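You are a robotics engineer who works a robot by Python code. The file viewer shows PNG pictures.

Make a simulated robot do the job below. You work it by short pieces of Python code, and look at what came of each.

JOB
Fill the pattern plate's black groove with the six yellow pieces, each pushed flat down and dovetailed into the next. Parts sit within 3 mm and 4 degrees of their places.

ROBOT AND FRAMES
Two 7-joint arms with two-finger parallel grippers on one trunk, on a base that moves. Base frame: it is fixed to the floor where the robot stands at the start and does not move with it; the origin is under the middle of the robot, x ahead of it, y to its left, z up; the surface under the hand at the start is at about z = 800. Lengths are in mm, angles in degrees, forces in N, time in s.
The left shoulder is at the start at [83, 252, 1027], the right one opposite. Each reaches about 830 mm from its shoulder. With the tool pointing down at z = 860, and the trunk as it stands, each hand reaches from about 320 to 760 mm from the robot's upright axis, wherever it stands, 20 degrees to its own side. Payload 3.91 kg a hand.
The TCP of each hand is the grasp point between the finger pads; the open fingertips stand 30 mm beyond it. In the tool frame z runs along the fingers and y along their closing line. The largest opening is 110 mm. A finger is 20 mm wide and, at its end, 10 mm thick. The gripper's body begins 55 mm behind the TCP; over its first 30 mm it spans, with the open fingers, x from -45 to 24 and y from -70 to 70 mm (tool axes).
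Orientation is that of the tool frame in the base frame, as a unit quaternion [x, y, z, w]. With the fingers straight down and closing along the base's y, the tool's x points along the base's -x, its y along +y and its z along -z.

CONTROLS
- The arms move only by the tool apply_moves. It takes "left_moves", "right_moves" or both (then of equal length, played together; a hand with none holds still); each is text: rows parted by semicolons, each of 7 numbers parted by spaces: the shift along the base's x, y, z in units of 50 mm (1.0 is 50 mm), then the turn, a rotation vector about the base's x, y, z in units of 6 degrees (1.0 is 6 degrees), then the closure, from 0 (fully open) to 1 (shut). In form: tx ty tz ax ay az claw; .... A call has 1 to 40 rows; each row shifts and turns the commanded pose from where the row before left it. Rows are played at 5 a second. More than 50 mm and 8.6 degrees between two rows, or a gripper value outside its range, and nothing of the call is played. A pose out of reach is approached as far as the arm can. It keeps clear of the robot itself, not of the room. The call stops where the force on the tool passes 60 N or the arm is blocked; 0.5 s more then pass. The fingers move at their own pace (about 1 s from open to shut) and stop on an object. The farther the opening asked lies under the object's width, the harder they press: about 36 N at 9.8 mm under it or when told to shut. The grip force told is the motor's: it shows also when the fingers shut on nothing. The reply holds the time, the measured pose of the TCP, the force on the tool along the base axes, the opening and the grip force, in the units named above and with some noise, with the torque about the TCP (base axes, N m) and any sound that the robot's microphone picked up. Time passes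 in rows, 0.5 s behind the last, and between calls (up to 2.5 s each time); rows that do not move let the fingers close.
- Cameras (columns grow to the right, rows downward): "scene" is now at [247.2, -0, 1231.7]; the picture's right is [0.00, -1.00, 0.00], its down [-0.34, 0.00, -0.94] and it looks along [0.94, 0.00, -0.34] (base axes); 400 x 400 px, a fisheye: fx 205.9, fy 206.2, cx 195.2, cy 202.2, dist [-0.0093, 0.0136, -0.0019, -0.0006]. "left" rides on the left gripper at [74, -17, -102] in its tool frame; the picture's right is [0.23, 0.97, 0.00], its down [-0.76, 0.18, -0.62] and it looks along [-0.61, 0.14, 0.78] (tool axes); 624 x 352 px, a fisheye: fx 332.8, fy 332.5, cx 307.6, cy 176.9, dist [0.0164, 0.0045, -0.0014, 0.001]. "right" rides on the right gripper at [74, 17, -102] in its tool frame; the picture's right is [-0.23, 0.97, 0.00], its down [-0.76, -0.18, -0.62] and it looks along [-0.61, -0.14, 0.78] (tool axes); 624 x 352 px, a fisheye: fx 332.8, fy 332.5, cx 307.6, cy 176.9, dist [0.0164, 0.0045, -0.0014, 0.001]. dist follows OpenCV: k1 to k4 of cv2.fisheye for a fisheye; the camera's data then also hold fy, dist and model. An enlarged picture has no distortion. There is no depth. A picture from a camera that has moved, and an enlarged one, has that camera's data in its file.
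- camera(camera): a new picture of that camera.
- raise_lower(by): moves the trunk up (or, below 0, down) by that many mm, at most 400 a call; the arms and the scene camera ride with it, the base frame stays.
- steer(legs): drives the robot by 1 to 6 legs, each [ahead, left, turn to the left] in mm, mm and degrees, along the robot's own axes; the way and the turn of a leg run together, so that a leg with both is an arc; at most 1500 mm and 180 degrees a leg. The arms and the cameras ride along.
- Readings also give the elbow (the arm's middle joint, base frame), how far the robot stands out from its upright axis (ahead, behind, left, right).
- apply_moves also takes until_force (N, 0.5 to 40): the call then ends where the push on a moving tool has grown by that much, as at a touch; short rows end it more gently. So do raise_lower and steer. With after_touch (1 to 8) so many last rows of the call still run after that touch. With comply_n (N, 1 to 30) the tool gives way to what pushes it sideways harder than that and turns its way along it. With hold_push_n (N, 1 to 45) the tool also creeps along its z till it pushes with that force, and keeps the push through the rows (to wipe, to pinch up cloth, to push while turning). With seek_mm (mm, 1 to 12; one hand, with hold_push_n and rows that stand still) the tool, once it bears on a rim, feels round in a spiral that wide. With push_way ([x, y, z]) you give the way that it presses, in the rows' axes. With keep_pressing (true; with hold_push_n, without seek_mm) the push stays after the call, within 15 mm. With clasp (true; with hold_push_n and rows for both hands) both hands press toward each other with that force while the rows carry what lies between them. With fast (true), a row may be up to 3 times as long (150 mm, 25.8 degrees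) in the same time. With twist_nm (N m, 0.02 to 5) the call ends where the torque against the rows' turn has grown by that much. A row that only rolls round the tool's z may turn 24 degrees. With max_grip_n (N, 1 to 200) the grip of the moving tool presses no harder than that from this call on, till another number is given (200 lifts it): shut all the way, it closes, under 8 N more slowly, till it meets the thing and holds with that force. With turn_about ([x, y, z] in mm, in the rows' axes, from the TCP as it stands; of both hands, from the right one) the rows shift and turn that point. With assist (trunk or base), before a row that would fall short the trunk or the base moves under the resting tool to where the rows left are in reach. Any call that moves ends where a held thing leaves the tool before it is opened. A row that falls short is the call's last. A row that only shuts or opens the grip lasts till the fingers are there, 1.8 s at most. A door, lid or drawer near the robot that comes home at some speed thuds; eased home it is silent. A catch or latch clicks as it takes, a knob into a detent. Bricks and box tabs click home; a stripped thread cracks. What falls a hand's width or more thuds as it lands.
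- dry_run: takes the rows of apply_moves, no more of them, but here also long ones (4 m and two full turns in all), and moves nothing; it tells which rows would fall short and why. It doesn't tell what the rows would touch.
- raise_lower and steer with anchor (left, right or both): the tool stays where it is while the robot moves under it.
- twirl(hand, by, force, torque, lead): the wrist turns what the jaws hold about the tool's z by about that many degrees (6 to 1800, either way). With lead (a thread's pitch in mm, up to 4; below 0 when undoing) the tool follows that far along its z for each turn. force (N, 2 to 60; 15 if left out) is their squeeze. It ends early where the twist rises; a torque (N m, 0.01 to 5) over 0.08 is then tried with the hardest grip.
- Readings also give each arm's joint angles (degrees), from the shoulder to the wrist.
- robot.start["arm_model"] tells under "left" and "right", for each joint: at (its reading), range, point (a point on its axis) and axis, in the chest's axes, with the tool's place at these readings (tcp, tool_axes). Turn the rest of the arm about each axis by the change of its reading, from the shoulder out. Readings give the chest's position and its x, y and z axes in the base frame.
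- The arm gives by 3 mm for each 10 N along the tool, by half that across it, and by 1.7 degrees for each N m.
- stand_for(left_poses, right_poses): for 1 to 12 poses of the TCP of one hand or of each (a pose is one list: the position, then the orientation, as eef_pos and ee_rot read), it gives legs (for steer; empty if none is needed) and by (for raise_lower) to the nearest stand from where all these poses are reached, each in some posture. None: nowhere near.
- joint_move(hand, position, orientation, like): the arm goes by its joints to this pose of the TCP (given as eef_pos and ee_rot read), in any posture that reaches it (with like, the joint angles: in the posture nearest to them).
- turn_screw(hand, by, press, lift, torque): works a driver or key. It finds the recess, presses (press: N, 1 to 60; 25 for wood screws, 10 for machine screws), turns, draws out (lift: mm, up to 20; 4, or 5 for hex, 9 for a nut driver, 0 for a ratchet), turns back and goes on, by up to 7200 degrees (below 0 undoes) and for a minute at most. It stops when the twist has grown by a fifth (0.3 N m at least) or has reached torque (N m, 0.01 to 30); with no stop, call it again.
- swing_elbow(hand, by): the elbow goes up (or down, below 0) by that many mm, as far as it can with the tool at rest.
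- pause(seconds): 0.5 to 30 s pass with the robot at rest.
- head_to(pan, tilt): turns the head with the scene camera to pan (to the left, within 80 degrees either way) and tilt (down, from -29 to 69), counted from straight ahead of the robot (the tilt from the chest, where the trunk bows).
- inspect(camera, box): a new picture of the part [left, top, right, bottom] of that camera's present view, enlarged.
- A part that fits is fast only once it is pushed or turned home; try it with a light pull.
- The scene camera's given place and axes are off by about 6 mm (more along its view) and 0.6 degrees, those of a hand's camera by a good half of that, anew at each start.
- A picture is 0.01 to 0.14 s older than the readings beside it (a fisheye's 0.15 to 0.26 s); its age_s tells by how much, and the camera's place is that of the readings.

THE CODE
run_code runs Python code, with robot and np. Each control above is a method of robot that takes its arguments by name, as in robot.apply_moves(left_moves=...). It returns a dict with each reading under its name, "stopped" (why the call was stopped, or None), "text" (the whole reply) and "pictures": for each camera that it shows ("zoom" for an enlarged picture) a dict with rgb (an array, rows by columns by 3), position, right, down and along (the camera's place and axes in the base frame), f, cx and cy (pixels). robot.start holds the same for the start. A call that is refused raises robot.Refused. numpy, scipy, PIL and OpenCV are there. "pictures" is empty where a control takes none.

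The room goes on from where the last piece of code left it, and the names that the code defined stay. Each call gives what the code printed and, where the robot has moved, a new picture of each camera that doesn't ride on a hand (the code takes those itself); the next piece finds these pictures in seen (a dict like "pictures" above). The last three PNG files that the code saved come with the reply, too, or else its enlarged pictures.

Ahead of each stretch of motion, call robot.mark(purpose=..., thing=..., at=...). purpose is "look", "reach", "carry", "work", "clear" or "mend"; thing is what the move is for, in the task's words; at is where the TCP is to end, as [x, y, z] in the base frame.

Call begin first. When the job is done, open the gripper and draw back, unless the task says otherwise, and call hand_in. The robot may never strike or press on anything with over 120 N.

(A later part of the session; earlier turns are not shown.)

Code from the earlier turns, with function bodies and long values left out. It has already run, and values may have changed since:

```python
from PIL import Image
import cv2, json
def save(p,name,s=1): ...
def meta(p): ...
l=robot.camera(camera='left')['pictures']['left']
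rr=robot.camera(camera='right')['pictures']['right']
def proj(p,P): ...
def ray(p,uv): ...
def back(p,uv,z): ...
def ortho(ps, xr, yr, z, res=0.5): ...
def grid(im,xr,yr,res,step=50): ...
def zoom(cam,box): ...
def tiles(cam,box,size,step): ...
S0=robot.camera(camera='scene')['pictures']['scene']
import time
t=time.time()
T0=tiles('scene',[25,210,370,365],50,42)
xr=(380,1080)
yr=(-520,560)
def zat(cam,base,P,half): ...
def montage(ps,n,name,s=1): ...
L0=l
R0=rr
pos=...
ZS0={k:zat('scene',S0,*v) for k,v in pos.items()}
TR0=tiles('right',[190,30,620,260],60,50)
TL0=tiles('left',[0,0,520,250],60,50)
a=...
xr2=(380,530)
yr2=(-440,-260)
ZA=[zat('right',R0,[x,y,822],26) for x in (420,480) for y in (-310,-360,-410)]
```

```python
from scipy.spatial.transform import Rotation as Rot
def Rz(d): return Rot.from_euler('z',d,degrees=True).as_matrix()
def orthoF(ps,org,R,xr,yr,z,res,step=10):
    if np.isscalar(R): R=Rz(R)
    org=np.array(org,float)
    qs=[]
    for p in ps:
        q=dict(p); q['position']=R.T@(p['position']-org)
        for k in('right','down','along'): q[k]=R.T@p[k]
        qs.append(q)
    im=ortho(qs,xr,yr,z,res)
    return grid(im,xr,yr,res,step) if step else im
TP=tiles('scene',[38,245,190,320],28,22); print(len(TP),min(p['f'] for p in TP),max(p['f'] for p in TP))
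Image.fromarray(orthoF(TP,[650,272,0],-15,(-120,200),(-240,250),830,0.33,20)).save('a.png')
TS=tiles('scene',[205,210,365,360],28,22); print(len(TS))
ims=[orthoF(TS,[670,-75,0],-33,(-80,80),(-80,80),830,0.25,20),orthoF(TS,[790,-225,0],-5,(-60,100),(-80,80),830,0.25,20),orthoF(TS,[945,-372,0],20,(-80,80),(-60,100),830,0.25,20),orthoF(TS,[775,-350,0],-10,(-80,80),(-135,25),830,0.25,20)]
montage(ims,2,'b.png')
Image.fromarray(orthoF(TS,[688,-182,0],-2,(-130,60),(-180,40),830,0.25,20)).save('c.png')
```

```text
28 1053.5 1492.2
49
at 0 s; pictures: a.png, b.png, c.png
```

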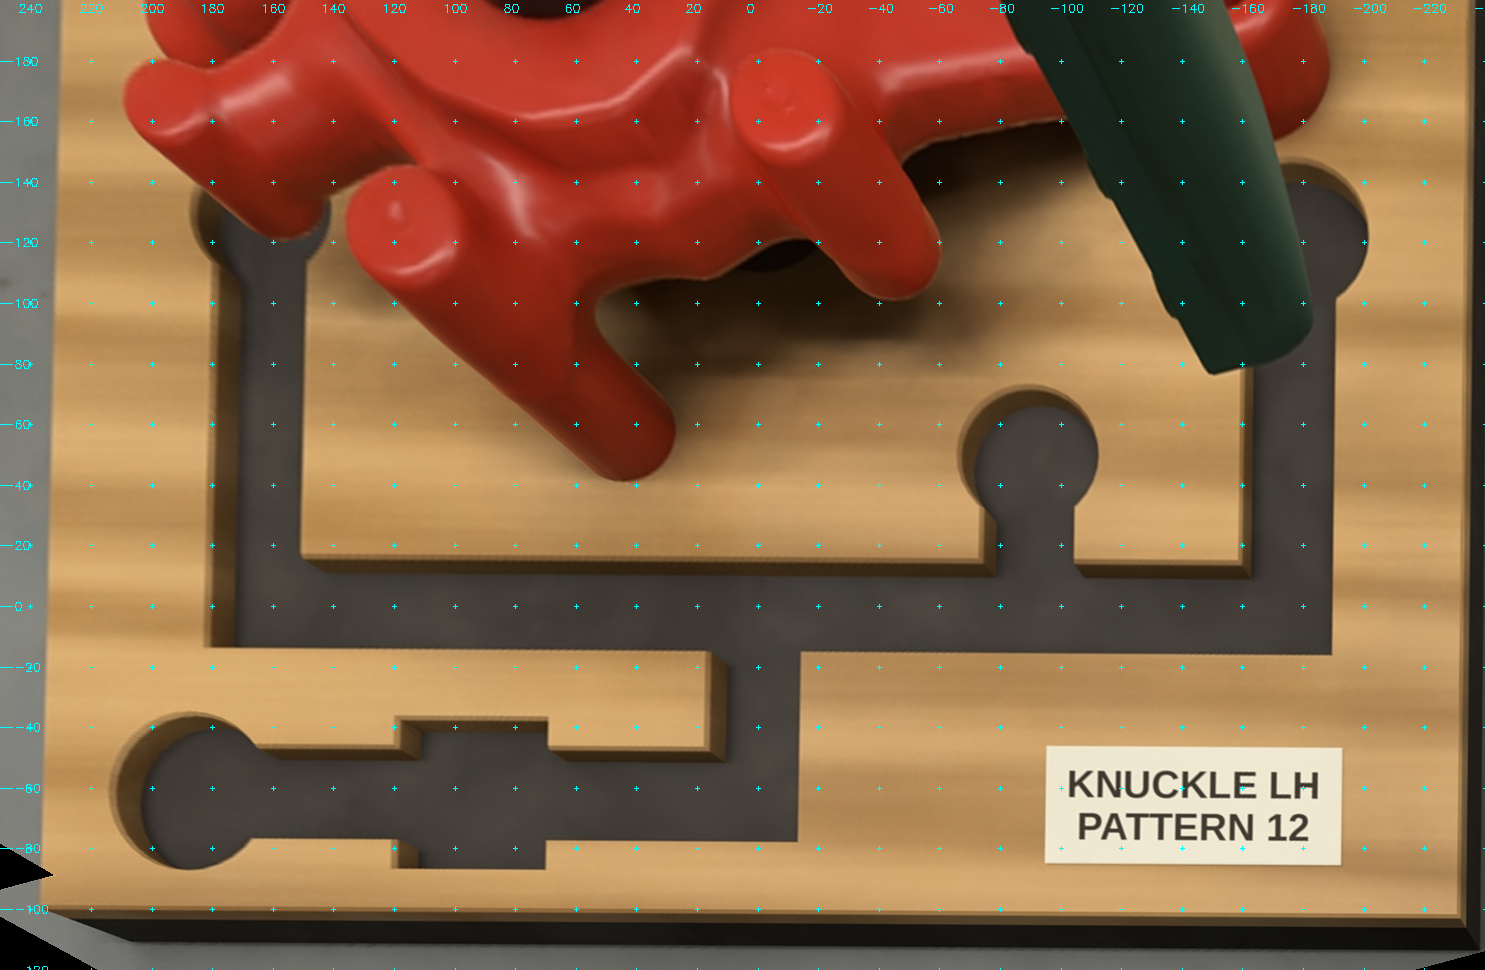

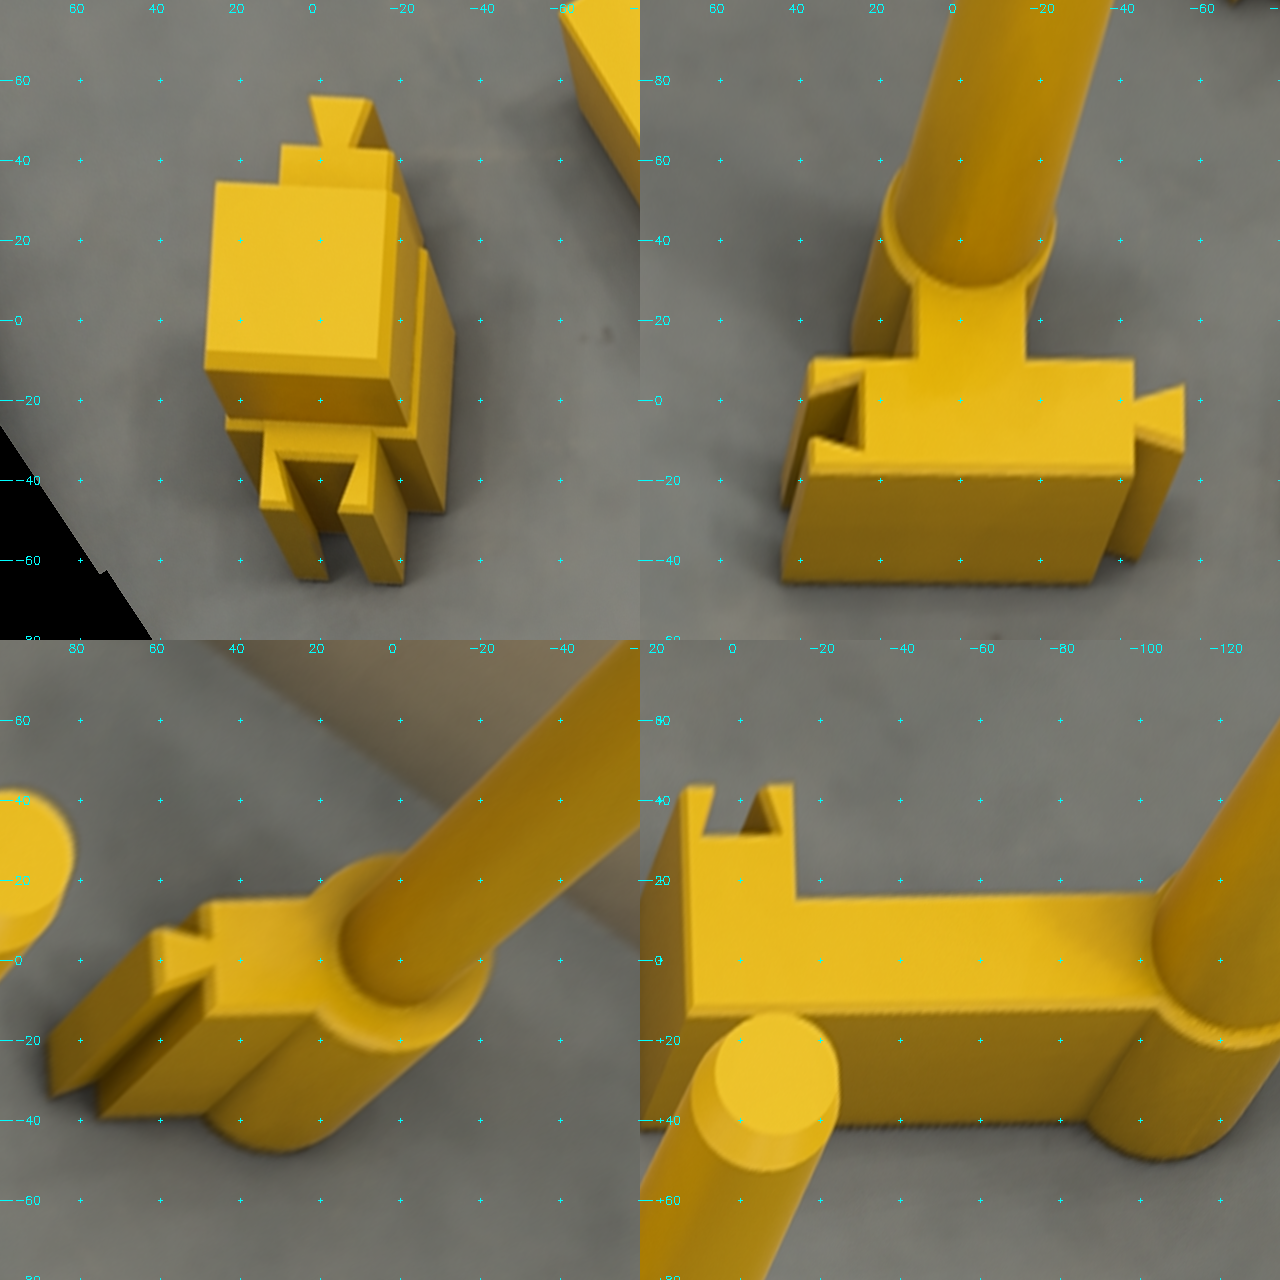

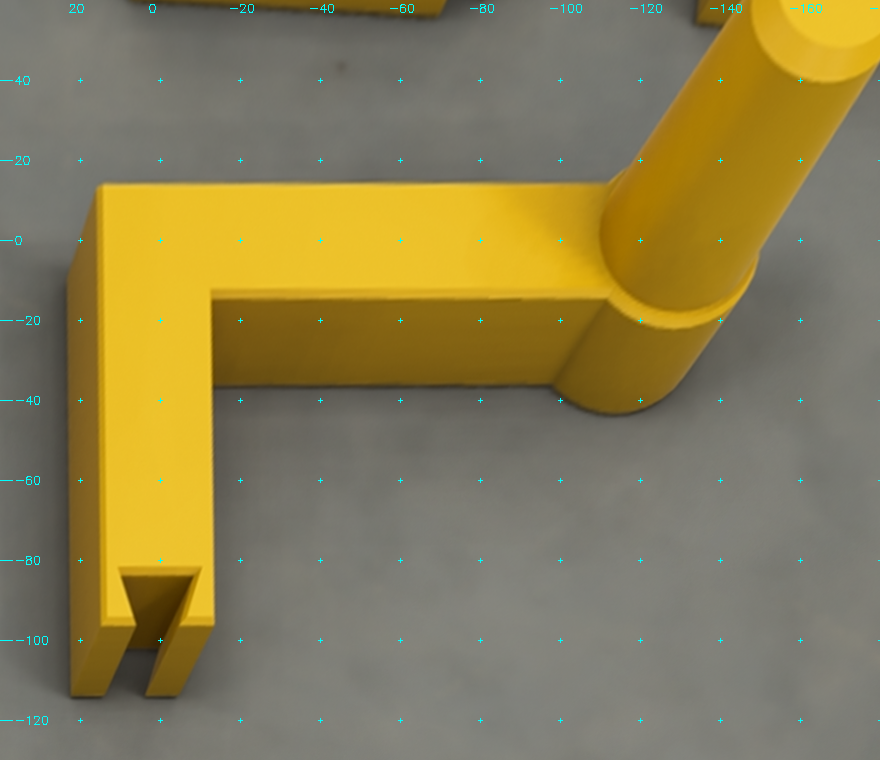

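```python
from scipy.optimize import least_squares
from scipy.ndimage import map_coordinates, gaussian_filter1d, distance_transform_edt
SH=dict(w=14.,H=20.,c=0.8,cb=0.,g=15.,cg=0.8,D=7.,YL=165.5,YR=-175.5,XL=129.,XR=122.5,RL=21.,RR=24.,YD=-90.,XD=50.,RD=22.,XB=-62.5,YB=93.5,hB=24.,YF=187.,RF=25.,
 A1=68.,A2=-48.5,A3=45.,C1=69.5,D1=-49.5,D2=-130.5,E1=-131.5,B1=46.,B2=137.,F1=138.,
 mn=4.,mt=8.2,ml=13.,fn=5.2,ft=9.8,fl=13.,
 bh=23.,bH=34.,bc=2.5,rc=3.,
 C0=19.,Ct=16.5,CH=66.,D0=20.,Dt=17.,DH=86.,E0=22.,Et=19.5,EH=62.,F0=15.5,Ft=19.,FH=100.,
 px0=-100.5,py0=-232.5,py1=235.,px1=330.)
SH0=dict(SH)
REF=dict(P=(0,0),A=(-15,8),B=(-62.5,93.5),C=(60,165.5),D=(20,-90),E=(75,-175.5),F=(-62.5,187))
def endpts(s,X,Y,dirn,kind):
    # points across an end face at Y, outward dir dirn(+1/-1), CCW order
    w=s['w']
    if kind=='m': n,t,L=s['mn'],s['mt'],s['ml']
    else: n,t,L=s['fn'],s['ft'],-s['fl']
    q=[(w,0),(n,0),(t,L),(-t,L),(-n,0),(-w,0)]
    return [(X+dirn*a,Y+dirn*b) for a,b in q]
def prims(k,s):
    w=s['w'];XB=s['XB']
    if k=='A': return endpts(s,0,s['A1'],1,'m')+[(-w,w),(XB+w,w)]+endpts(s,XB,s['A3'],1,'f')+[(XB-w,-w),(-w,-w)]+endpts(s,0,s['A2'],-1,'m'),[]
    if k=='B':
        h=s['hB'];Y=s['YB']
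        return endpts(s,XB,s['B2'],1,'f')+[(XB-w,Y+h),(XB-h,Y+h),(XB-h,Y-h),(XB-w,Y-h)]+endpts(s,XB,s['B1'],-1,'m')+[(XB+w,Y-h),(XB+h,Y-h),(XB+h,Y+h),(XB+w,Y+h)],[]
    if k=='C':
        Y=s['YL'];X=s['XL']; return endpts(s,0,s['C1'],-1,'f')+[(w,Y-w),(X,Y-w),(X,Y+w),(-w,Y+w)],[(X,Y,s['RL'])]
    if k=='D':
        Y=s['YD'];X=s['XD']; return endpts(s,0,s['D1'],1,'f')+endpts(s,0,s['D2'],-1,'m')+[(w,Y-w),(X,Y-w),(X,Y+w),(w,Y+w)],[(X,Y,s['RD'])]
    if k=='E':
        Y=s['YR'];X=s['XR']; return endpts(s,0,s['E1'],1,'f')+[(-w,Y-w),(X,Y-w),(X,Y+w),(w,Y+w)],[(X,Y,s['RR'])]
    if k=='F':
        Y=s['YF']; return endpts(s,XB,s['F1'],-1,'m')+[(XB+w,Y),(XB-w,Y)],[(XB,Y,s['RF'])]
    if k=='P':
        g=s['g'];e=g-w;h=s['hB']+e;YB=s['YB'];YL=s['YL'];YR=s['YR'];YD=s['YD']
        return [(-g,YR-g),(s['XR'],YR-g),(s['XR'],YR+g),(g,YR+g),(g,YD-g),(s['XD'],YD-g),(s['XD'],YD+g),(g,YD+g),(g,YL-g),(s['XL'],YL-g),(s['XL'],YL+g),(-g,YL+g),(-g,g),(XB+g,g),(XB+g,YB-h),(XB+h,YB-h),(XB+h,YB+h),(XB+g,YB+h),(XB+g,s['YF']),(XB-g,s['YF']),(XB-g,YB+h),(XB-h,YB+h),(XB-h,YB-h),(XB-g,YB-h),(XB-g,-g),(-g,-g)],[(s['XL'],YL,s['RL']+e),(s['XD'],YD,s['RD']+e),(s['XR'],YR,s['RR']+e),(XB,s['YF'],s['RF']+e)]
def block(s):
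    h=s['bh'];X=s['XB'];Y=s['YB']; return [(X-h,Y-h),(X+h,Y-h),(X+h,Y+h),(X-h,Y+h)]
def outer(s): return [(s['px0'],s['py0']),(s['px1'],s['py0']),(s['px1'],s['py1']),(s['px0'],s['py1'])]
_samp={}
def polysamp(key,poly0,poly,step):
    if key not in _samp:
        p=np.array(poly0,float);q=np.roll(p,-1,0);I=[];T=[]
        for i,L in enumerate(np.linalg.norm(q-p,axis=1)):
            n=max(2,int((L-4)/step)+1); I+=[i]*n; T+=list(np.linspace(2/L,1-2/L,n))
        _samp[key]=(np.array(I),np.array(T))
    I,T=_samp[key]; p=np.array(poly,float); d=np.roll(p,-1,0)-p
    t=d/np.linalg.norm(d,axis=1,keepdims=True)
    return p[I]+d[I]*T[:,None],t[I]
def circ(c,n):
    a=np.arange(n)*2*np.pi/n; return np.c_[c[0]+c[2]*np.cos(a),c[1]+c[2]*np.sin(a)],np.c_[-np.sin(a),np.cos(a)]
def geom(k,s,full=False):
    # returns pts; full: tangents, the two face normals, kind
    P=[];T=[];N1=[];N2=[];K=[]
    def ring(pt,off,z,a1,a2,kind):
        p,t=pt; n=np.c_[t[:,1],-t[:,0]]; m=len(p)
        P.append(np.c_[p+n*off,np.full(m,z)])
        if full:
            T.append(np.c_[t,np.zeros(m)]); K.extend([kind]*m)
            for N,a in((N1,a1),(N2,a2)): a=np.radians(a); N.append(np.c_[n*np.sin(a),np.full(m,np.cos(a))])
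    poly,cs=prims(k,s); poly0=prims(k,SH0)[0] if k not in _samp else None
    parts=[polysamp(k,poly0,poly,2.0 if k=='P' else 1.5)]+[circ(c,80) for c in cs]
    if k=='P':
        for pt in parts:
            ring(pt,s['cg'],s['D'],0,-45,'top');ring(pt,0,s['D']-s['cg'],-45,-90,'sh');ring(pt,0,0,-90,-90,'floor')
        ring(polysamp('out',outer(SH0),outer(s),5),0,s['D'],0,45,'out')
    else:
        for pt in parts:
            ring(pt,-s['c'],s['H'],0,45,'top');ring(pt,0,s['H']-s['c'],45,90,'sh');ring(pt,0,s['cb'],90,180,'bot')
        p=np.array(poly,float); d=np.roll(p,-1,0)-p; t=d/np.linalg.norm(d,axis=1,keepdims=True); n=np.c_[t[:,1],-t[:,0],np.zeros(len(p))]
        for f in np.linspace(.12,.85,8):
            P.append(np.c_[p,np.full(len(p),f*s['H'])])
            if full:
                tp=np.roll(t,1,0); cvx=tp[:,0]*t[:,1]-tp[:,1]*t[:,0]>0
                T.append(np.tile([0,0,1.],(len(p),1)));N1.append(n);N2.append(np.roll(n,1,0));K.extend(['vert' if c else 'no' for c in cvx])
        if k=='B':
            pt=polysamp('blk',block(SH0),block(s),2); ring(pt,-s['bc'],s['bH'],0,45,'rtop'); ring(pt,0,s['bH']-s['bc'],45,90,'rsh')
        if cs:
            X,Y,_=cs[0]; r0,r1,Ht=s[k+'0'],s[k+'t'],s[k+'H']; rc=s['rc']
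            al=90-np.degrees(np.arctan2(r0-r1,Ht-rc-s['H']))
            pt=circ((X,Y,r1),60); ring(pt,-rc,Ht,0,45,'rtop'); ring(pt,0,Ht-rc,45,al,'rsh')
            for f in np.linspace(.1,.9,10): ring(circ((X,Y,r0+(r1-r0)*f),90),0,s['H']+f*(Ht-rc-s['H']),al,al,'cone')
    P=np.vstack(P)
    if full: return P,np.vstack(T),np.vstack(N1),np.vstack(N2),np.array(K)
    return P
HM={};GF={}
def build():
    res=0.2;x0,y0=-110,-245;nx,ny=int(280/res),int(490/res)
    for k in 'PABCDEF':
        s=SH; poly,cs=prims(k,s)
        def mask(poly,cs=()):
            m=np.zeros((nx,ny),'uint8')
            if poly is not None: cv2.fillPoly(m,[np.round(np.array([((y-y0)/res,(x-x0)/res) for x,y in poly])*16).astype('int32')],1,8,4)
            for X,Y,r in cs: cv2.circle(m,(int((Y-y0)/res*16),int((X-x0)/res*16)),int(r/res*16),1,-1,8,4)
            return m
        dt=lambda m: cv2.distanceTransform(m,cv2.DIST_L2,5)*res
        m=mask(poly,cs); di=dt(m)
        if k=='P':
            do=dt(1-m); h=np.where(do>0.25,np.minimum(s['D'],s['D']-s['cg']+do),0)
        else:
            h=np.where(di>0.45,np.minimum(s['H'],s['H']-s['c']+di-0.2),-1e3)
            if k=='B':
                d2=dt(mask(block(s))); h=np.where(d2>0.45,np.minimum(s['bH'],s['bH']-s['bc']+d2-.2),h)
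        HM[k]=(h.astype('float32'),x0,y0,res,cs)
        P,T,N1,N2,K=geom(k,s,True)
        i=np.clip(np.round((P[:,0]-x0)/res).astype(int),0,nx-1);j=np.clip(np.round((P[:,1]-y0)/res).astype(int),0,ny-1)
        d=di[i,j]; lim=np.where((K=='top')&(k!='P'),s['c']+0.5,0.5)
        ok=((d<lim)|np.isin(K,['rtop','rsh','cone','out']))&(K!='no')
        GF[k]=(P,T,N1,N2,K,ok)
def inside(k,Q):
    h,x0,y0,res,cs=HM[k]
    i=np.clip(np.round((Q[...,0]-x0)/res).astype(int),0,h.shape[0]-1);j=np.clip(np.round((Q[...,1]-y0)/res).astype(int),0,h.shape[1]-1)
    ins=(Q[...,2]<h[i,j]-0.25)&(Q[...,2]>0)
    if k=='P': ins&=(Q[...,0]>SH['px0'])&(Q[...,1]>SH['py0'])&(Q[...,1]<SH['py1'])
    elif cs:
        s=SH;X,Y,_=cs[0];r0,r1,Ht=s[k+'0'],s[k+'t'],s[k+'H'];z=Q[...,2]
        r=np.minimum(r0+(r1-r0)*(z-s['H'])/(Ht-s['rc']-s['H']),r1-(z-Ht+s['rc']))
        ins|=(z>s['H']-1)&(z<Ht-0.25)&(np.hypot(Q[...,0]-X,Q[...,1]-Y)<r-0.3)
    return ins
build()
def poseRT(k,v):
    R=Rot.from_rotvec(np.radians([v[3],v[4],0])).as_matrix()@Rz(v[5]); return R,np.array(v[:3])-R@np.array([*REF[k],0.])
def mkpose(k,local,world,yaw,z):
    p=np.array([*world,z])+Rz(yaw)@np.array([REF[k][0]-local[0],REF[k][1]-local[1],0]); return np.array([*p,0,0,yaw],float)
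V={'cam_scene':np.zeros(6),'cam_left':np.zeros(6),'cam_right':np.zeros(6)}
V['P0']=mkpose('P',(0,0),(651,273),-15.4,823)
V['A0']=mkpose('A',(-14,14),(468.5,-346.5),-12.5,810)
V['B0']=mkpose('B',(-62.5,93.5),(665.5,-74.5),55,810)
V['C0']=mkpose('C',(0,165.5),(688.5,-180.5),88,810)
V['D0']=mkpose('D',(0,-90),(786,-227.5),-5,810)
V['E0']=mkpose('E',(0,-175.5),(776,-350),81,810)
V['F0']=mkpose('F',(-62.5,187),(946.5,-370),-159,810)
def camRT(sh,V):
    p=sh['ims'][0]; R=np.c_[p['right'],p['down'],p['along']]; 
    if 'R' not in sh: U,_,W=np.linalg.svd(np.mean([np.c_[q['right'],q['down'],q['along']] for q in sh['ims']],0)); sh['R']=U@W; sh['t']=np.mean([q['position'] for q in sh['ims']],0)
    R=sh['R'];t=sh['t']; e=V['cam_'+sh['cam']]
    t=t+R@e[:3]; R=R@Rot.from_rotvec(np.radians(e[3:])).as_matrix()
    if sh.get('err') in V:
        e=V[sh['err']]; t=t+e[:3]; R=Rot.from_rotvec(np.radians(e[3:])).as_matrix()@R
    return R,t
def corr(sh):
    R,t=camRT(sh,V); return [dict(p,position=t,right=R[:,0],down=R[:,1],along=R[:,2]) for p in sh['ims']]
def visible(sh,key,V):
    k=key[0]; Rc,tc=camRT(sh,V); R,t=poseRT(k,V[key]); P,T,N1,N2,K,ok=GF[k]
    c=R.T@(tc-t); d=c-P; d/=np.linalg.norm(d,axis=1,keepdims=True)
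    f1=(d*N1).sum(1);f2=(d*N2).sum(1)
    sil=(f1*f2<0); vis=ok&((f1>0.0)|(f2>0.0))
    cone=K=='cone'; hz=np.linalg.norm(d[:,:2],axis=1); vis[cone]=(np.abs(f1)<0.035*hz)[cone]; sil[cone]=True
    vis&=~((K=='vert')&~sil)
    idx=np.where(vis)[0]; ts=np.r_[np.arange(0.6,30,0.6),np.arange(30,160,2)]
    Q=P[idx,None]+d[idx,None]*ts[None,:,None]
    occ=inside(k,Q).any(1); W=Q[:,::2]@R.T+t
    for k2 in sh['objs']:
        if k2!=key:
            R2,t2=poseRT(k2[0],V[k2]); occ|=inside(k2[0],(W-t2)@R2).any(1)
    idx=idx[~occ]
    return idx,sil[idx],np.minimum(np.abs(f1),np.abs(f2))[idx]
def overlay(sh,im,V,keys=None):
    Rc,tc=camRT(sh,V); p=dict(im,position=tc,right=Rc[:,0],down=Rc[:,1],along=Rc[:,2]); out=np.ascontiguousarray(im['rgb']).astype('uint8').copy()
    for key in keys or sh['objs']:
        idx,sil,_=visible(sh,key,V); R,t=poseRT(key[0],V[key]); uv=proj(p,GF[key[0]][0][idx]@R.T+t)
        for (u,v),s_ in zip(uv,sil):
            if 0<=u<out.shape[1]-1 and 0<=v<out.shape[0]-1: cv2.circle(out,(int(u*16),int(v*16)),10,(255,0,0) if s_ else (0,80,255),-1,cv2.LINE_AA,4)
    return out
allo=['P0','A0','B0','C0','D0','E0','F0']
sS=dict(cam='scene',ims=TP+TS+T0,objs=allo); sR=dict(cam='right',ims=TR0,objs=allo); sL=dict(cam='left',ims=TL0,objs=allo)
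print(np.std([q['position'] for q in TR0],0),np.std([q['along'] for q in TR0],0))
montage([overlay(sS,z,V) for z in ZS0.values()],3,'a.png',1.3)
```

```text
[1.70530257e-13 2.84217094e-14 6.82121026e-13] [1.11022302e-16 8.32667268e-17 0.00000000e+00]
at 0 s; pictures: a.png
```

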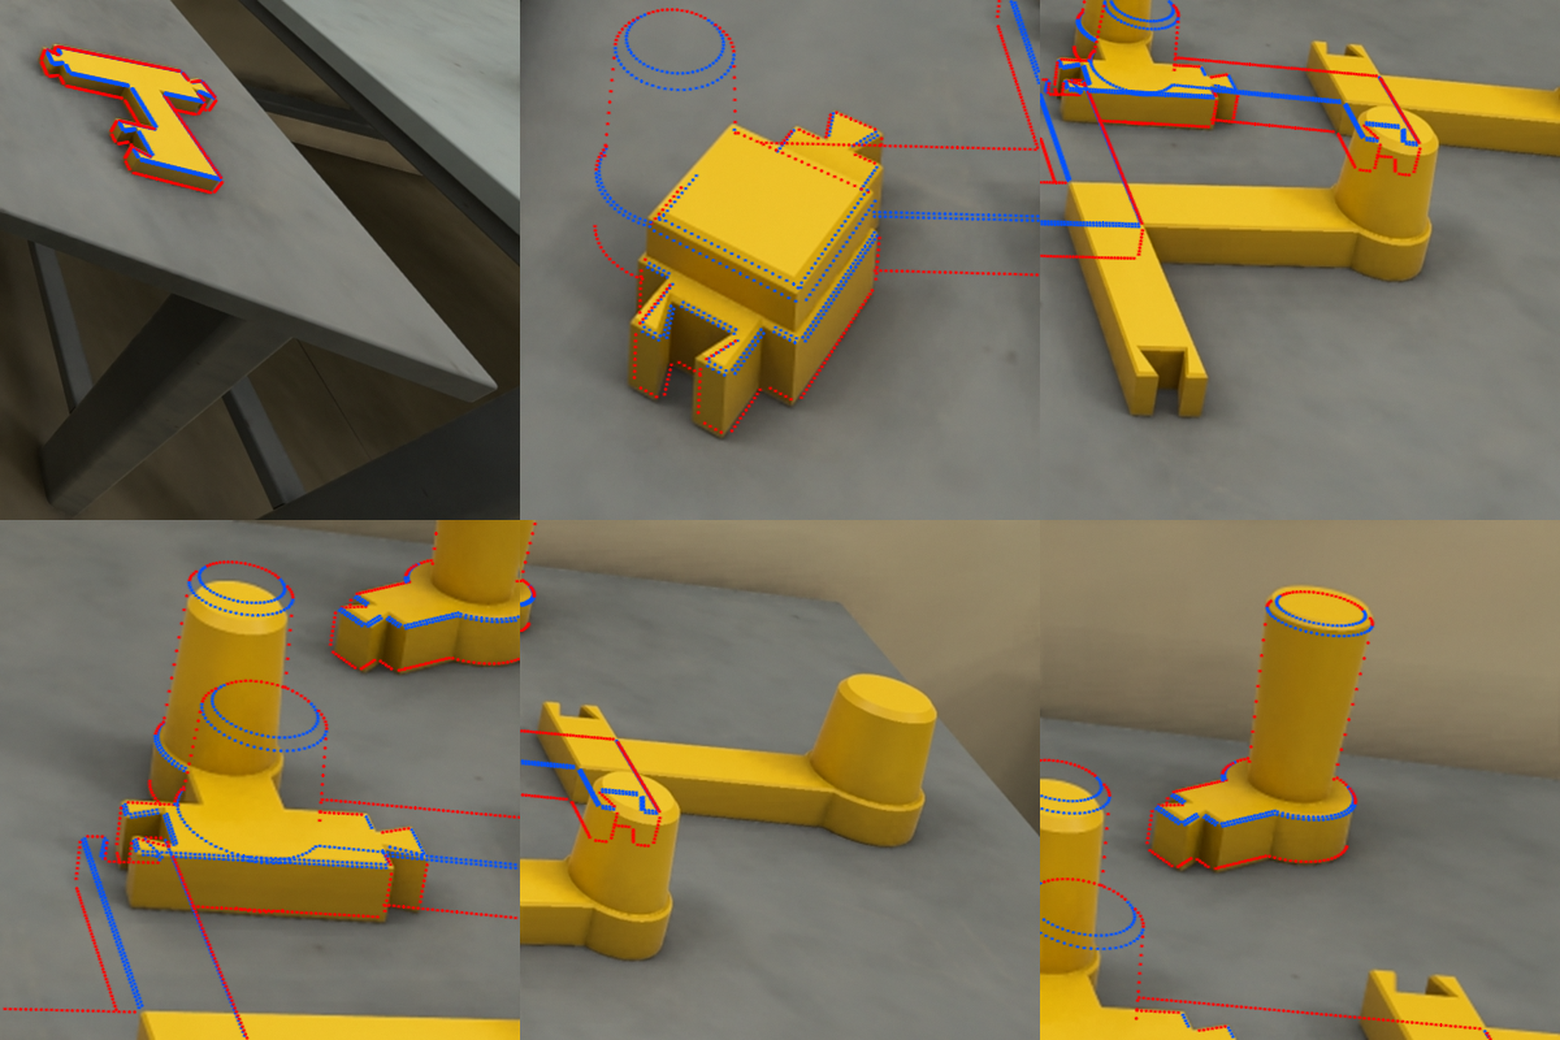

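```python
V['C0']=mkpose('C',(0,165.5),(688.5,-180.5),-92,810)
V['E0']=mkpose('E',(0,-175.5),(776,-350),-99,810)
SH.update(DH=81,bH=36,FH=101,Dt=16.5);build()
def isyel(c): return (c[...,2]<0.40*c[...,1]+2)&(c[...,0]>55)&(c[...,1]>0.6*c[...,0])&(c[...,1]<0.97*c[...,0])
def iswood(c): return (c[...,2]>0.46*c[...,1])&(c[...,2]<0.85*c[...,1])&(c[...,0]>70)&(c[...,1]>0.66*c[...,0])&(c[...,1]<0.9*c[...,0])
def isgreen(c): return c[...,1]>1.15*c[...,0]+2
def isred(c): return c[...,1]<0.5*c[...,0]
def measure(sh,key,V,win,mode):
    k=key[0]; idx,sil,fm=visible(sh,key,V); P,T,N1,N2,K,ok=GF[k]
    if mode=='sil':
        m=sil if k!='P' else (sil|np.isin(K[idx],['top','out']))
        idx=idx[m];sil=sil[m]
    Rc,tc=camRT(sh,V); R,t=poseRT(k,V[key]); Q=(P[idx]@R.T+t-tc)@Rc; Q2=Q+0.1*T[idx]@R.T@Rc
    m=Q[:,2]>10; idx=idx[m];sil=sil[m];Q=Q[m];Q2=Q2[m]
    x=Q[:,:2]/Q[:,2:]; tt=Q2[:,:2]/Q2[:,2:]-x; tt/=np.linalg.norm(tt,axis=1,keepdims=True); n=np.c_[tt[:,1],-tt[:,0]]
    best=np.full(len(idx),-1);sc=np.zeros(len(idx))
    for j,p in enumerate(sh['ims']):
        uv=x*p['f']+[p['cx'],p['cy']];h,w=p['rgb'].shape[:2]; mg=np.minimum(uv,[w-1,h-1]-uv).min(1)
        s_=np.where(mg>win*p['f']/Q[:,2]+9,p['f']+mg,0); b=s_>sc; best[b]=j; sc[b]=s_[b]
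    oI=[];oX=[];oN=[];oS=[]
    for j in np.unique(best[best>=0]):
        p=sh['ims'][j]; m=np.where(best==j)[0]; f=p['f']; wp=np.maximum(2.5,win*f/Q[m,2]); Wd=int(wp.max())+7
        s=np.arange(-Wd,Wd+.01,0.5); uv=x[m]*f+[p['cx'],p['cy']]
        if '_f' not in p: p['_f']=cv2.GaussianBlur(p['rgb'].astype('float32'),(0,0),0.6)
        pr=0
        for o in(-2,-1,0,1,2):
            g=(uv[:,None]+n[m,None]*s[None,:,None]+o*tt[m,None]).astype('float32'); pr=pr+cv2.remap(p['_f'],g[...,0],g[...,1],cv2.INTER_LINEAR,borderMode=cv2.BORDER_REPLICATE)/5
        G=np.linalg.norm(gaussian_filter1d(pr,1.2,axis=1,order=1),axis=2)*2
        pk=np.zeros(G.shape,bool); pk[:,1:-1]=(G[:,1:-1]>G[:,:-2])&(G[:,1:-1]>=G[:,2:]); pk&=(G>4)&(np.abs(s)[None]<=wp[:,None])
        a=np.roll(pr,7,1);b=np.roll(pr,-7,1)
        pk&=~(isgreen(a)|isgreen(b))
        if k=='P':
            top=(sil[m]|np.isin(K[idx[m]],['top','out']))[:,None]
            pk&=np.where(top,(iswood(a)|iswood(b))&(G>9),~(isyel(a)|isyel(b)))&~(isred(a)|isred(b))
        else:
            ya,yb=isyel(a),isyel(b); pk&=(ya^yb) if mode=='sil' else (ya|yb)
        if 'mask' in sh: pk&=sh['mask'](x[m])[:,None]
        cost=np.where(pk,np.abs(s)[None]/wp[:,None]-(0.5*np.log(G+1) if mode=='sil' else 0),1e9); bi=cost.argmin(1); r=np.arange(len(m)); good=cost[r,bi]<1e8
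        r=r[good];bi=bi[good]; g0,g1,g2=G[r,bi-1],G[r,bi],G[r,bi+1]; off=s[bi]+0.25*(g0-g2)/(g0-2*g1+g2-1e-9)
        mm=m[r]; oI+=list(idx[mm]); oX+=list(x[mm]+n[mm]*off[:,None]/f); oN+=list(n[mm]); oS+=list(np.hypot(0.6/f,0.06/Q[mm,2]))
    return dict(sh=sh,key=key,I=np.array(oI,int),X=np.array(oX).reshape(-1,2),N=np.array(oN).reshape(-1,2),S=np.array(oS))
def resid(o,V,G,C=None):
    Rc,tc=C[id(o['sh'])] if C else camRT(o['sh'],V); R,t=poseRT(o['key'][0],V[o['key']]); Q=(G[o['key'][0]][o['I']]@R.T+t-tc)@Rc
    return ((Q[:,:2]/Q[:,2:]-o['X'])*o['N']).sum(1),Q[:,2]
def fit(shots,free,shp=(),prior=None,sched=((3,'sil'),(1.5,'sil'),(.7,'sil')),keys=None,verbose=True,link=None,iters=4):
    # free: {key:[indices]}
    names=[(k,i) for k,I in free.items() for i in I]
    for win,mode in sched:
        if link: link(V)
        obs=[measure(sh,key,V,win,mode) for sh in shots for key in sh.get('use',sh['objs']) if keys is None or key in keys]; obs=[o for o in obs if len(o['I'])>5]
        ks=set(o['key'][0] for o in obs); G0={k:GF[k][0] for k in ks}; cache={}
        def unpack(x):
            W={k:v.copy() for k,v in V.items()}
            for (k,i),v in zip(names,x): W[k][i]=v
            s=dict(SH); s.update(zip(shp,x[len(names):]))
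            if link: link(W)
            return W,s
        def F(x):
            W,s=unpack(x); kk=tuple(x[len(names):])
            if shp and kk not in cache: cache[kk]={k:geom(k,s) for k in ks}
            G=cache[kk] if shp else G0; C={id(sh):camRT(sh,W) for sh in shots}
            r=np.concatenate([resid(o,W,G,C)[0]/o['S'] for o in obs])
            pr=[(s[k]-SH[k])/2 for k in shp]+[(W[k][i]-V[k][i])/30 for k,i in names]+(list(prior(W,s)) if prior else [])
            return r,np.array(pr)
        x=np.array([V[k][i] for k,i in names]+[SH[k] for k in shp],float)
        for it in range(iters):
            r,pr=F(x); J=[]
            for j in range(len(x)):
                y=x.copy();y[j]+=1e-3;r2,p2=F(y);J.append(np.r_[r2-r,p2-pr]/1e-3)
            J=np.array(J).T; scl=max(1.,1.5*np.median(np.abs(r))); w=np.r_[0.35/np.sqrt(1+(r/scl)**2)/scl,np.ones(len(pr))]
            A=J*w[:,None]; x=x-np.linalg.lstsq(A,np.r_[r,pr]*w,rcond=None)[0]
        W,s=unpack(x); V.update(W); SH.update(s)
        if shp: build()
    sd=np.sqrt(np.diag(np.linalg.inv(A.T@A))); global SD; SD=dict(zip(names+list(shp),sd))
    if verbose:
        G={k:GF[k][0] for k in ks}
        print(' | '.join('%s %s n%d %.2f'%(o['sh']['cam'],o['key'],len(o['I']),np.median(np.abs(np.prod(resid(o,V,G),0)))) for o in obs))
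        for k in free: print(k,V[k].round(2),'sd',np.round([SD[(k,i)] for i in free[k]],2))
        if shp: print({k:round(float(SH[k]),2) for k in shp})
    return obs
np.set_printoptions(suppress=True,linewidth=200)
t=time.time()
fit([sS],{k:[0,1,5] for k in allo},sched=((4,'sil'),(2,'sil'),(1,'sil')))
fit([sR],{'cam_right':[3,4,5]},sched=((6,'sil'),(4,'sil'),(2,'sil')))
fit([sL],{'cam_left':[3,4,5]},sched=((7,'sil'),(4,'sil'),(2,'sil')))
print(time.time()-t)
montage([overlay(sS,z,V) for z in ZS0.values()],3,'a.png',1.3)
```

```text
scene P0 n1488 0.27 | scene A0 n212 0.24 | scene B0 n168 0.13 | scene C0 n260 0.20 | scene D0 n174 0.28 | scene E0 n216 0.31 | scene F0 n160 0.43
P0 [650.97 272.96 823.     0.     0.   -15.39] sd [0.04 0.07 0.02]
A0 [ 466.83 -349.96  810.      0.      0.    -11.62] sd [0.1  0.15 0.09]
B0 [664.73 -73.61 810.     0.     0.    53.8 ] sd [0.25 0.15 0.2 ]
C0 [ 684.59 -240.04  810.      0.      0.    -91.65] sd [0.16 0.16 0.11]
D0 [ 804.21 -228.71  810.      0.      0.     -4.71] sd [0.26 0.2  0.38]
E0 [ 762.71 -423.91  810.      0.      0.    -99.82] sd [0.22 0.21 0.31]
F0 [ 946.97 -369.93  810.      0.      0.   -155.94] sd [0.49 0.33 0.55]
right P0 n459 0.32 | right A0 n156 0.93 | right B0 n127 0.22 | right C0 n334 0.68 | right D0 n88 0.61 | right E0 n166 0.52
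cam_right [0.   0.   0.   0.14 0.11 0.41] sd [0.01 0.01 0.02]
left P0 n1014 0.48 | left A0 n122 0.82 | left B0 n112 1.11 | left C0 n41 1.38 | left E0 n11 1.15
cam_left [ 0.    0.    0.   -0.42 -0.27  0.34] sd [0.01 0.01 0.03]
4.506974220275879
at 0 s; pictures: a.png
```

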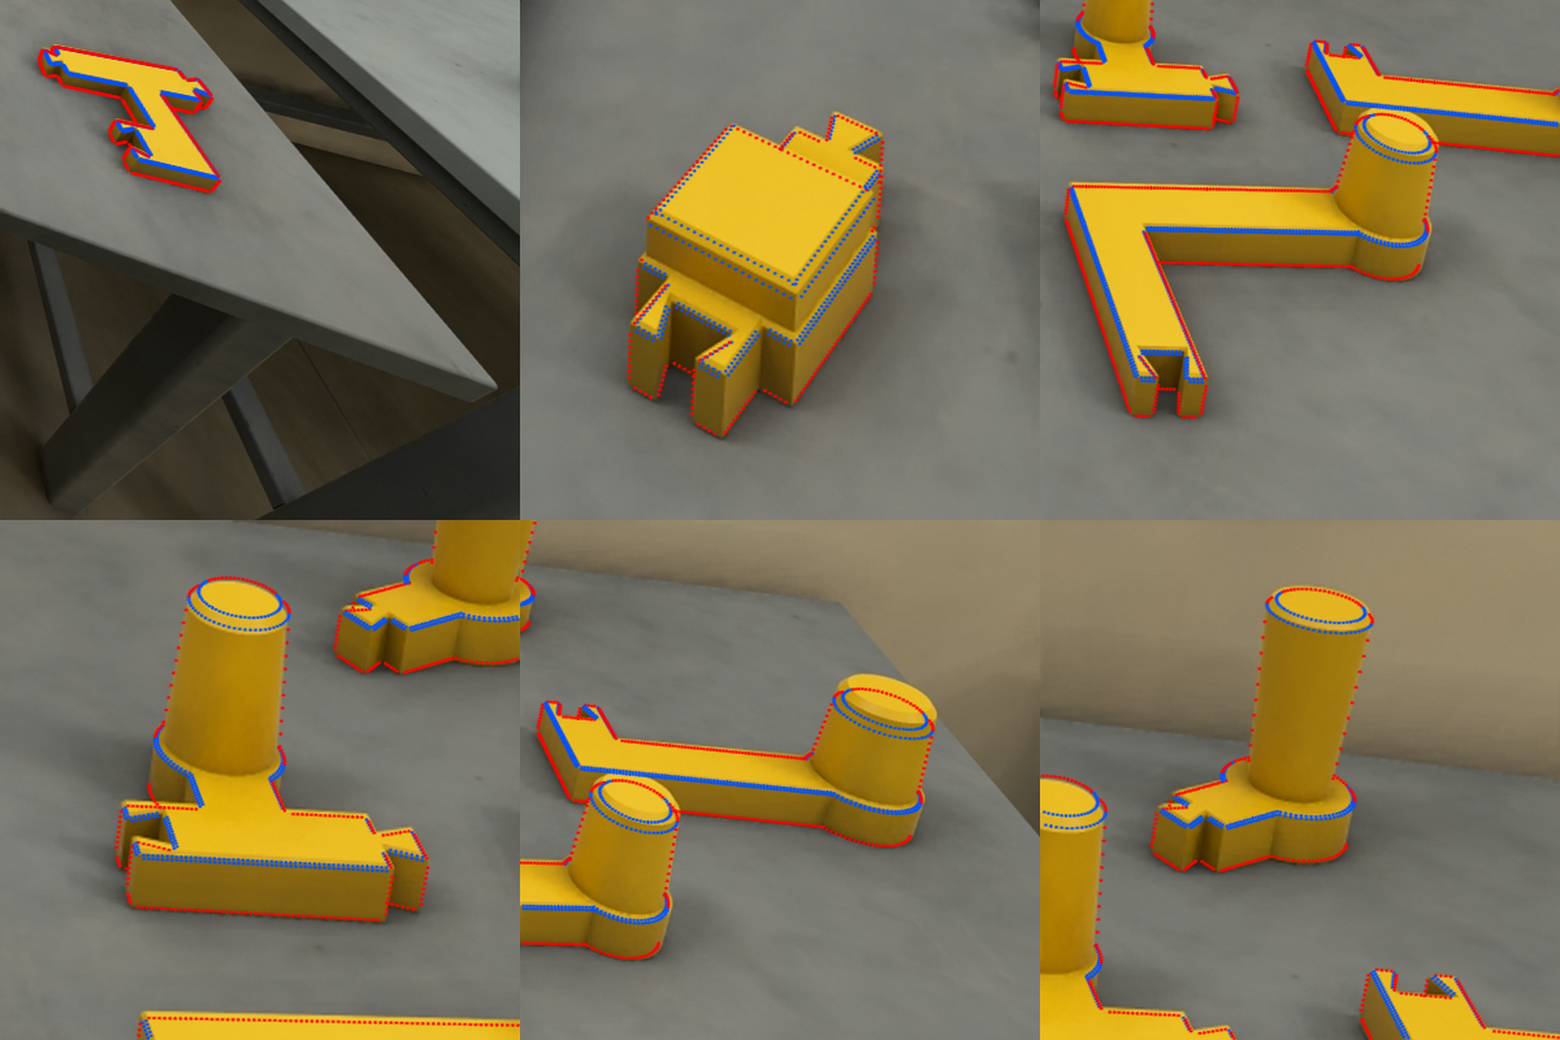

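```python
SH.update(CH=68,EH=68,H=21);build()
V['zt']=np.array([810.])
def link0(W):
    for k in W:
        if k[0] in 'ABCDEF' and k.endswith('0') and len(k)==2: W[k][2]=W['zt'][0]
def camprior(W,s):
    return np.r_[W['cam_scene']/[4,4,6,.4,.4,.4],W['cam_left']/[2,2,3,.25,.25,.25],W['cam_right']/[2,2,3,.25,.25,.25]]
free={k:[0,1,5] for k in allo}; free['P0']=[0,1,2,5]; free['zt']=[0]
for c in('scene','left','right'): free['cam_'+c]=range(6)
shp=[k for k in SH if k not in('c','cb','cg','D','bc','rc')]
t=time.time()
fit([sS,sR,sL],free,shp=['H'],prior=camprior,link=link0,sched=((3,'sil'),(2,'sil')),verbose=False)
fit([sS,sR,sL],free,shp=shp,prior=camprior,link=link0,sched=((2,'sil'),(1,'sil'),(.7,'sil')),iters=3)
print(time.time()-t)
montage([overlay(sS,z,V) for z in ZS0.values()],3,'a.png',1.3)
montage([overlay(sL if i==3 else sR,z,V) for i,z in enumerate(a)],3,'b.png',0.85)
```

```text
scene P0 n1585 0.08 | scene A0 n316 0.07 | scene B0 n172 0.07 | scene C0 n340 0.06 | scene D0 n201 0.08 | scene E0 n280 0.09 | scene F0 n173 0.07 | right P0 n542 0.17 | right A0 n231 0.02 | right B0 n128 0.14 | right C0 n338 0.06 | right D0 n143 0.06 | right E0 n202 0.07 | left P0 n1055 0.09 | left A0 n252 0.09 | left B0 n131 0.05 | left C0 n85 0.07 | left E0 n166 0.16
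P0 [648.19 274.79 820.78   0.     0.   -15.07] sd [2.18 1.95 2.19 0.16]
A0 [ 465.39 -353.07  808.36    0.      0.    -12.33] sd [1.88 1.7  0.16]
B0 [664.59 -73.45 808.36   0.     0.    54.16] sd [2.21 1.69 0.17]
C0 [ 685.22 -242.45  808.36    0.      0.    -91.48] sd [1.86 1.75 0.16]
D0 [ 808.3  -231.11  808.36    0.      0.     -4.86] sd [2.31 1.97 0.21]
E0 [ 769.36 -429.46  808.36    0.      0.    -98.5 ] sd [2.79 2.12 0.18]
F0 [ 954.75 -376.41  808.36    0.      0.   -157.24] sd [2.55 2.37 0.46]
zt [808.36] sd [2.23]
cam_scene [ 0.78  4.94 -7.91  0.59 -0.17 -0.31] sd [1.36 1.52 1.81 0.03 0.15 0.06]
cam_left [-3.13  0.55  0.97 -0.02  0.11  0.09] sd [1.41 1.37 1.93 0.03 0.1  0.12]
cam_right [ 2.97 -0.16 -2.75 -0.02 -0.34 -0.18] sd [1.42 1.38 1.93 0.04 0.1  0.12]
{'w': 14.27, 'H': 22.24, 'g': 15.1, 'YL': 166.68, 'YR': -176.81, 'XL': 131.38, 'XR': 125.52, 'RL': 22.0, 'RR': 24.95, 'YD': -90.38, 'XD': 51.06, 'RD': 21.99, 'XB': -63.76, 'YB': 93.33, 'hB': 24.08, 'YF': 186.39, 'RF': 24.9, 'A1': 68.3, 'A2': -48.63, 'A3': 43.88, 'C1': 68.82, 'D1': -49.72, 'D2': -132.11, 'E1': -132.96, 'B1': 44.67, 'B2': 136.97, 'F1': 137.88, 'mn': 4.24, 'mt': 8.25, 'ml': 12.74, 'fn': 5.35, 'ft': 9.48, 'fl': 12.77, 'bh': 22.16, 'bH': 39.06, 'C0': 19.68, 'Ct': 16.57, 'CH': 70.96, 'D0': 19.53, 'Dt': 16.3, 'DH': 81.27, 'E0': 22.56, 'Et': 19.35, 'EH': 71.58, 'F0': 15.7, 'Ft': 19.15, 'FH': 105.25, 'px0': -102.26, 'py0': -234.9, 'py1': 234.57, 'px1': 329.97}
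11.881263017654419
at 0 s; pictures: a.png, b.png
```

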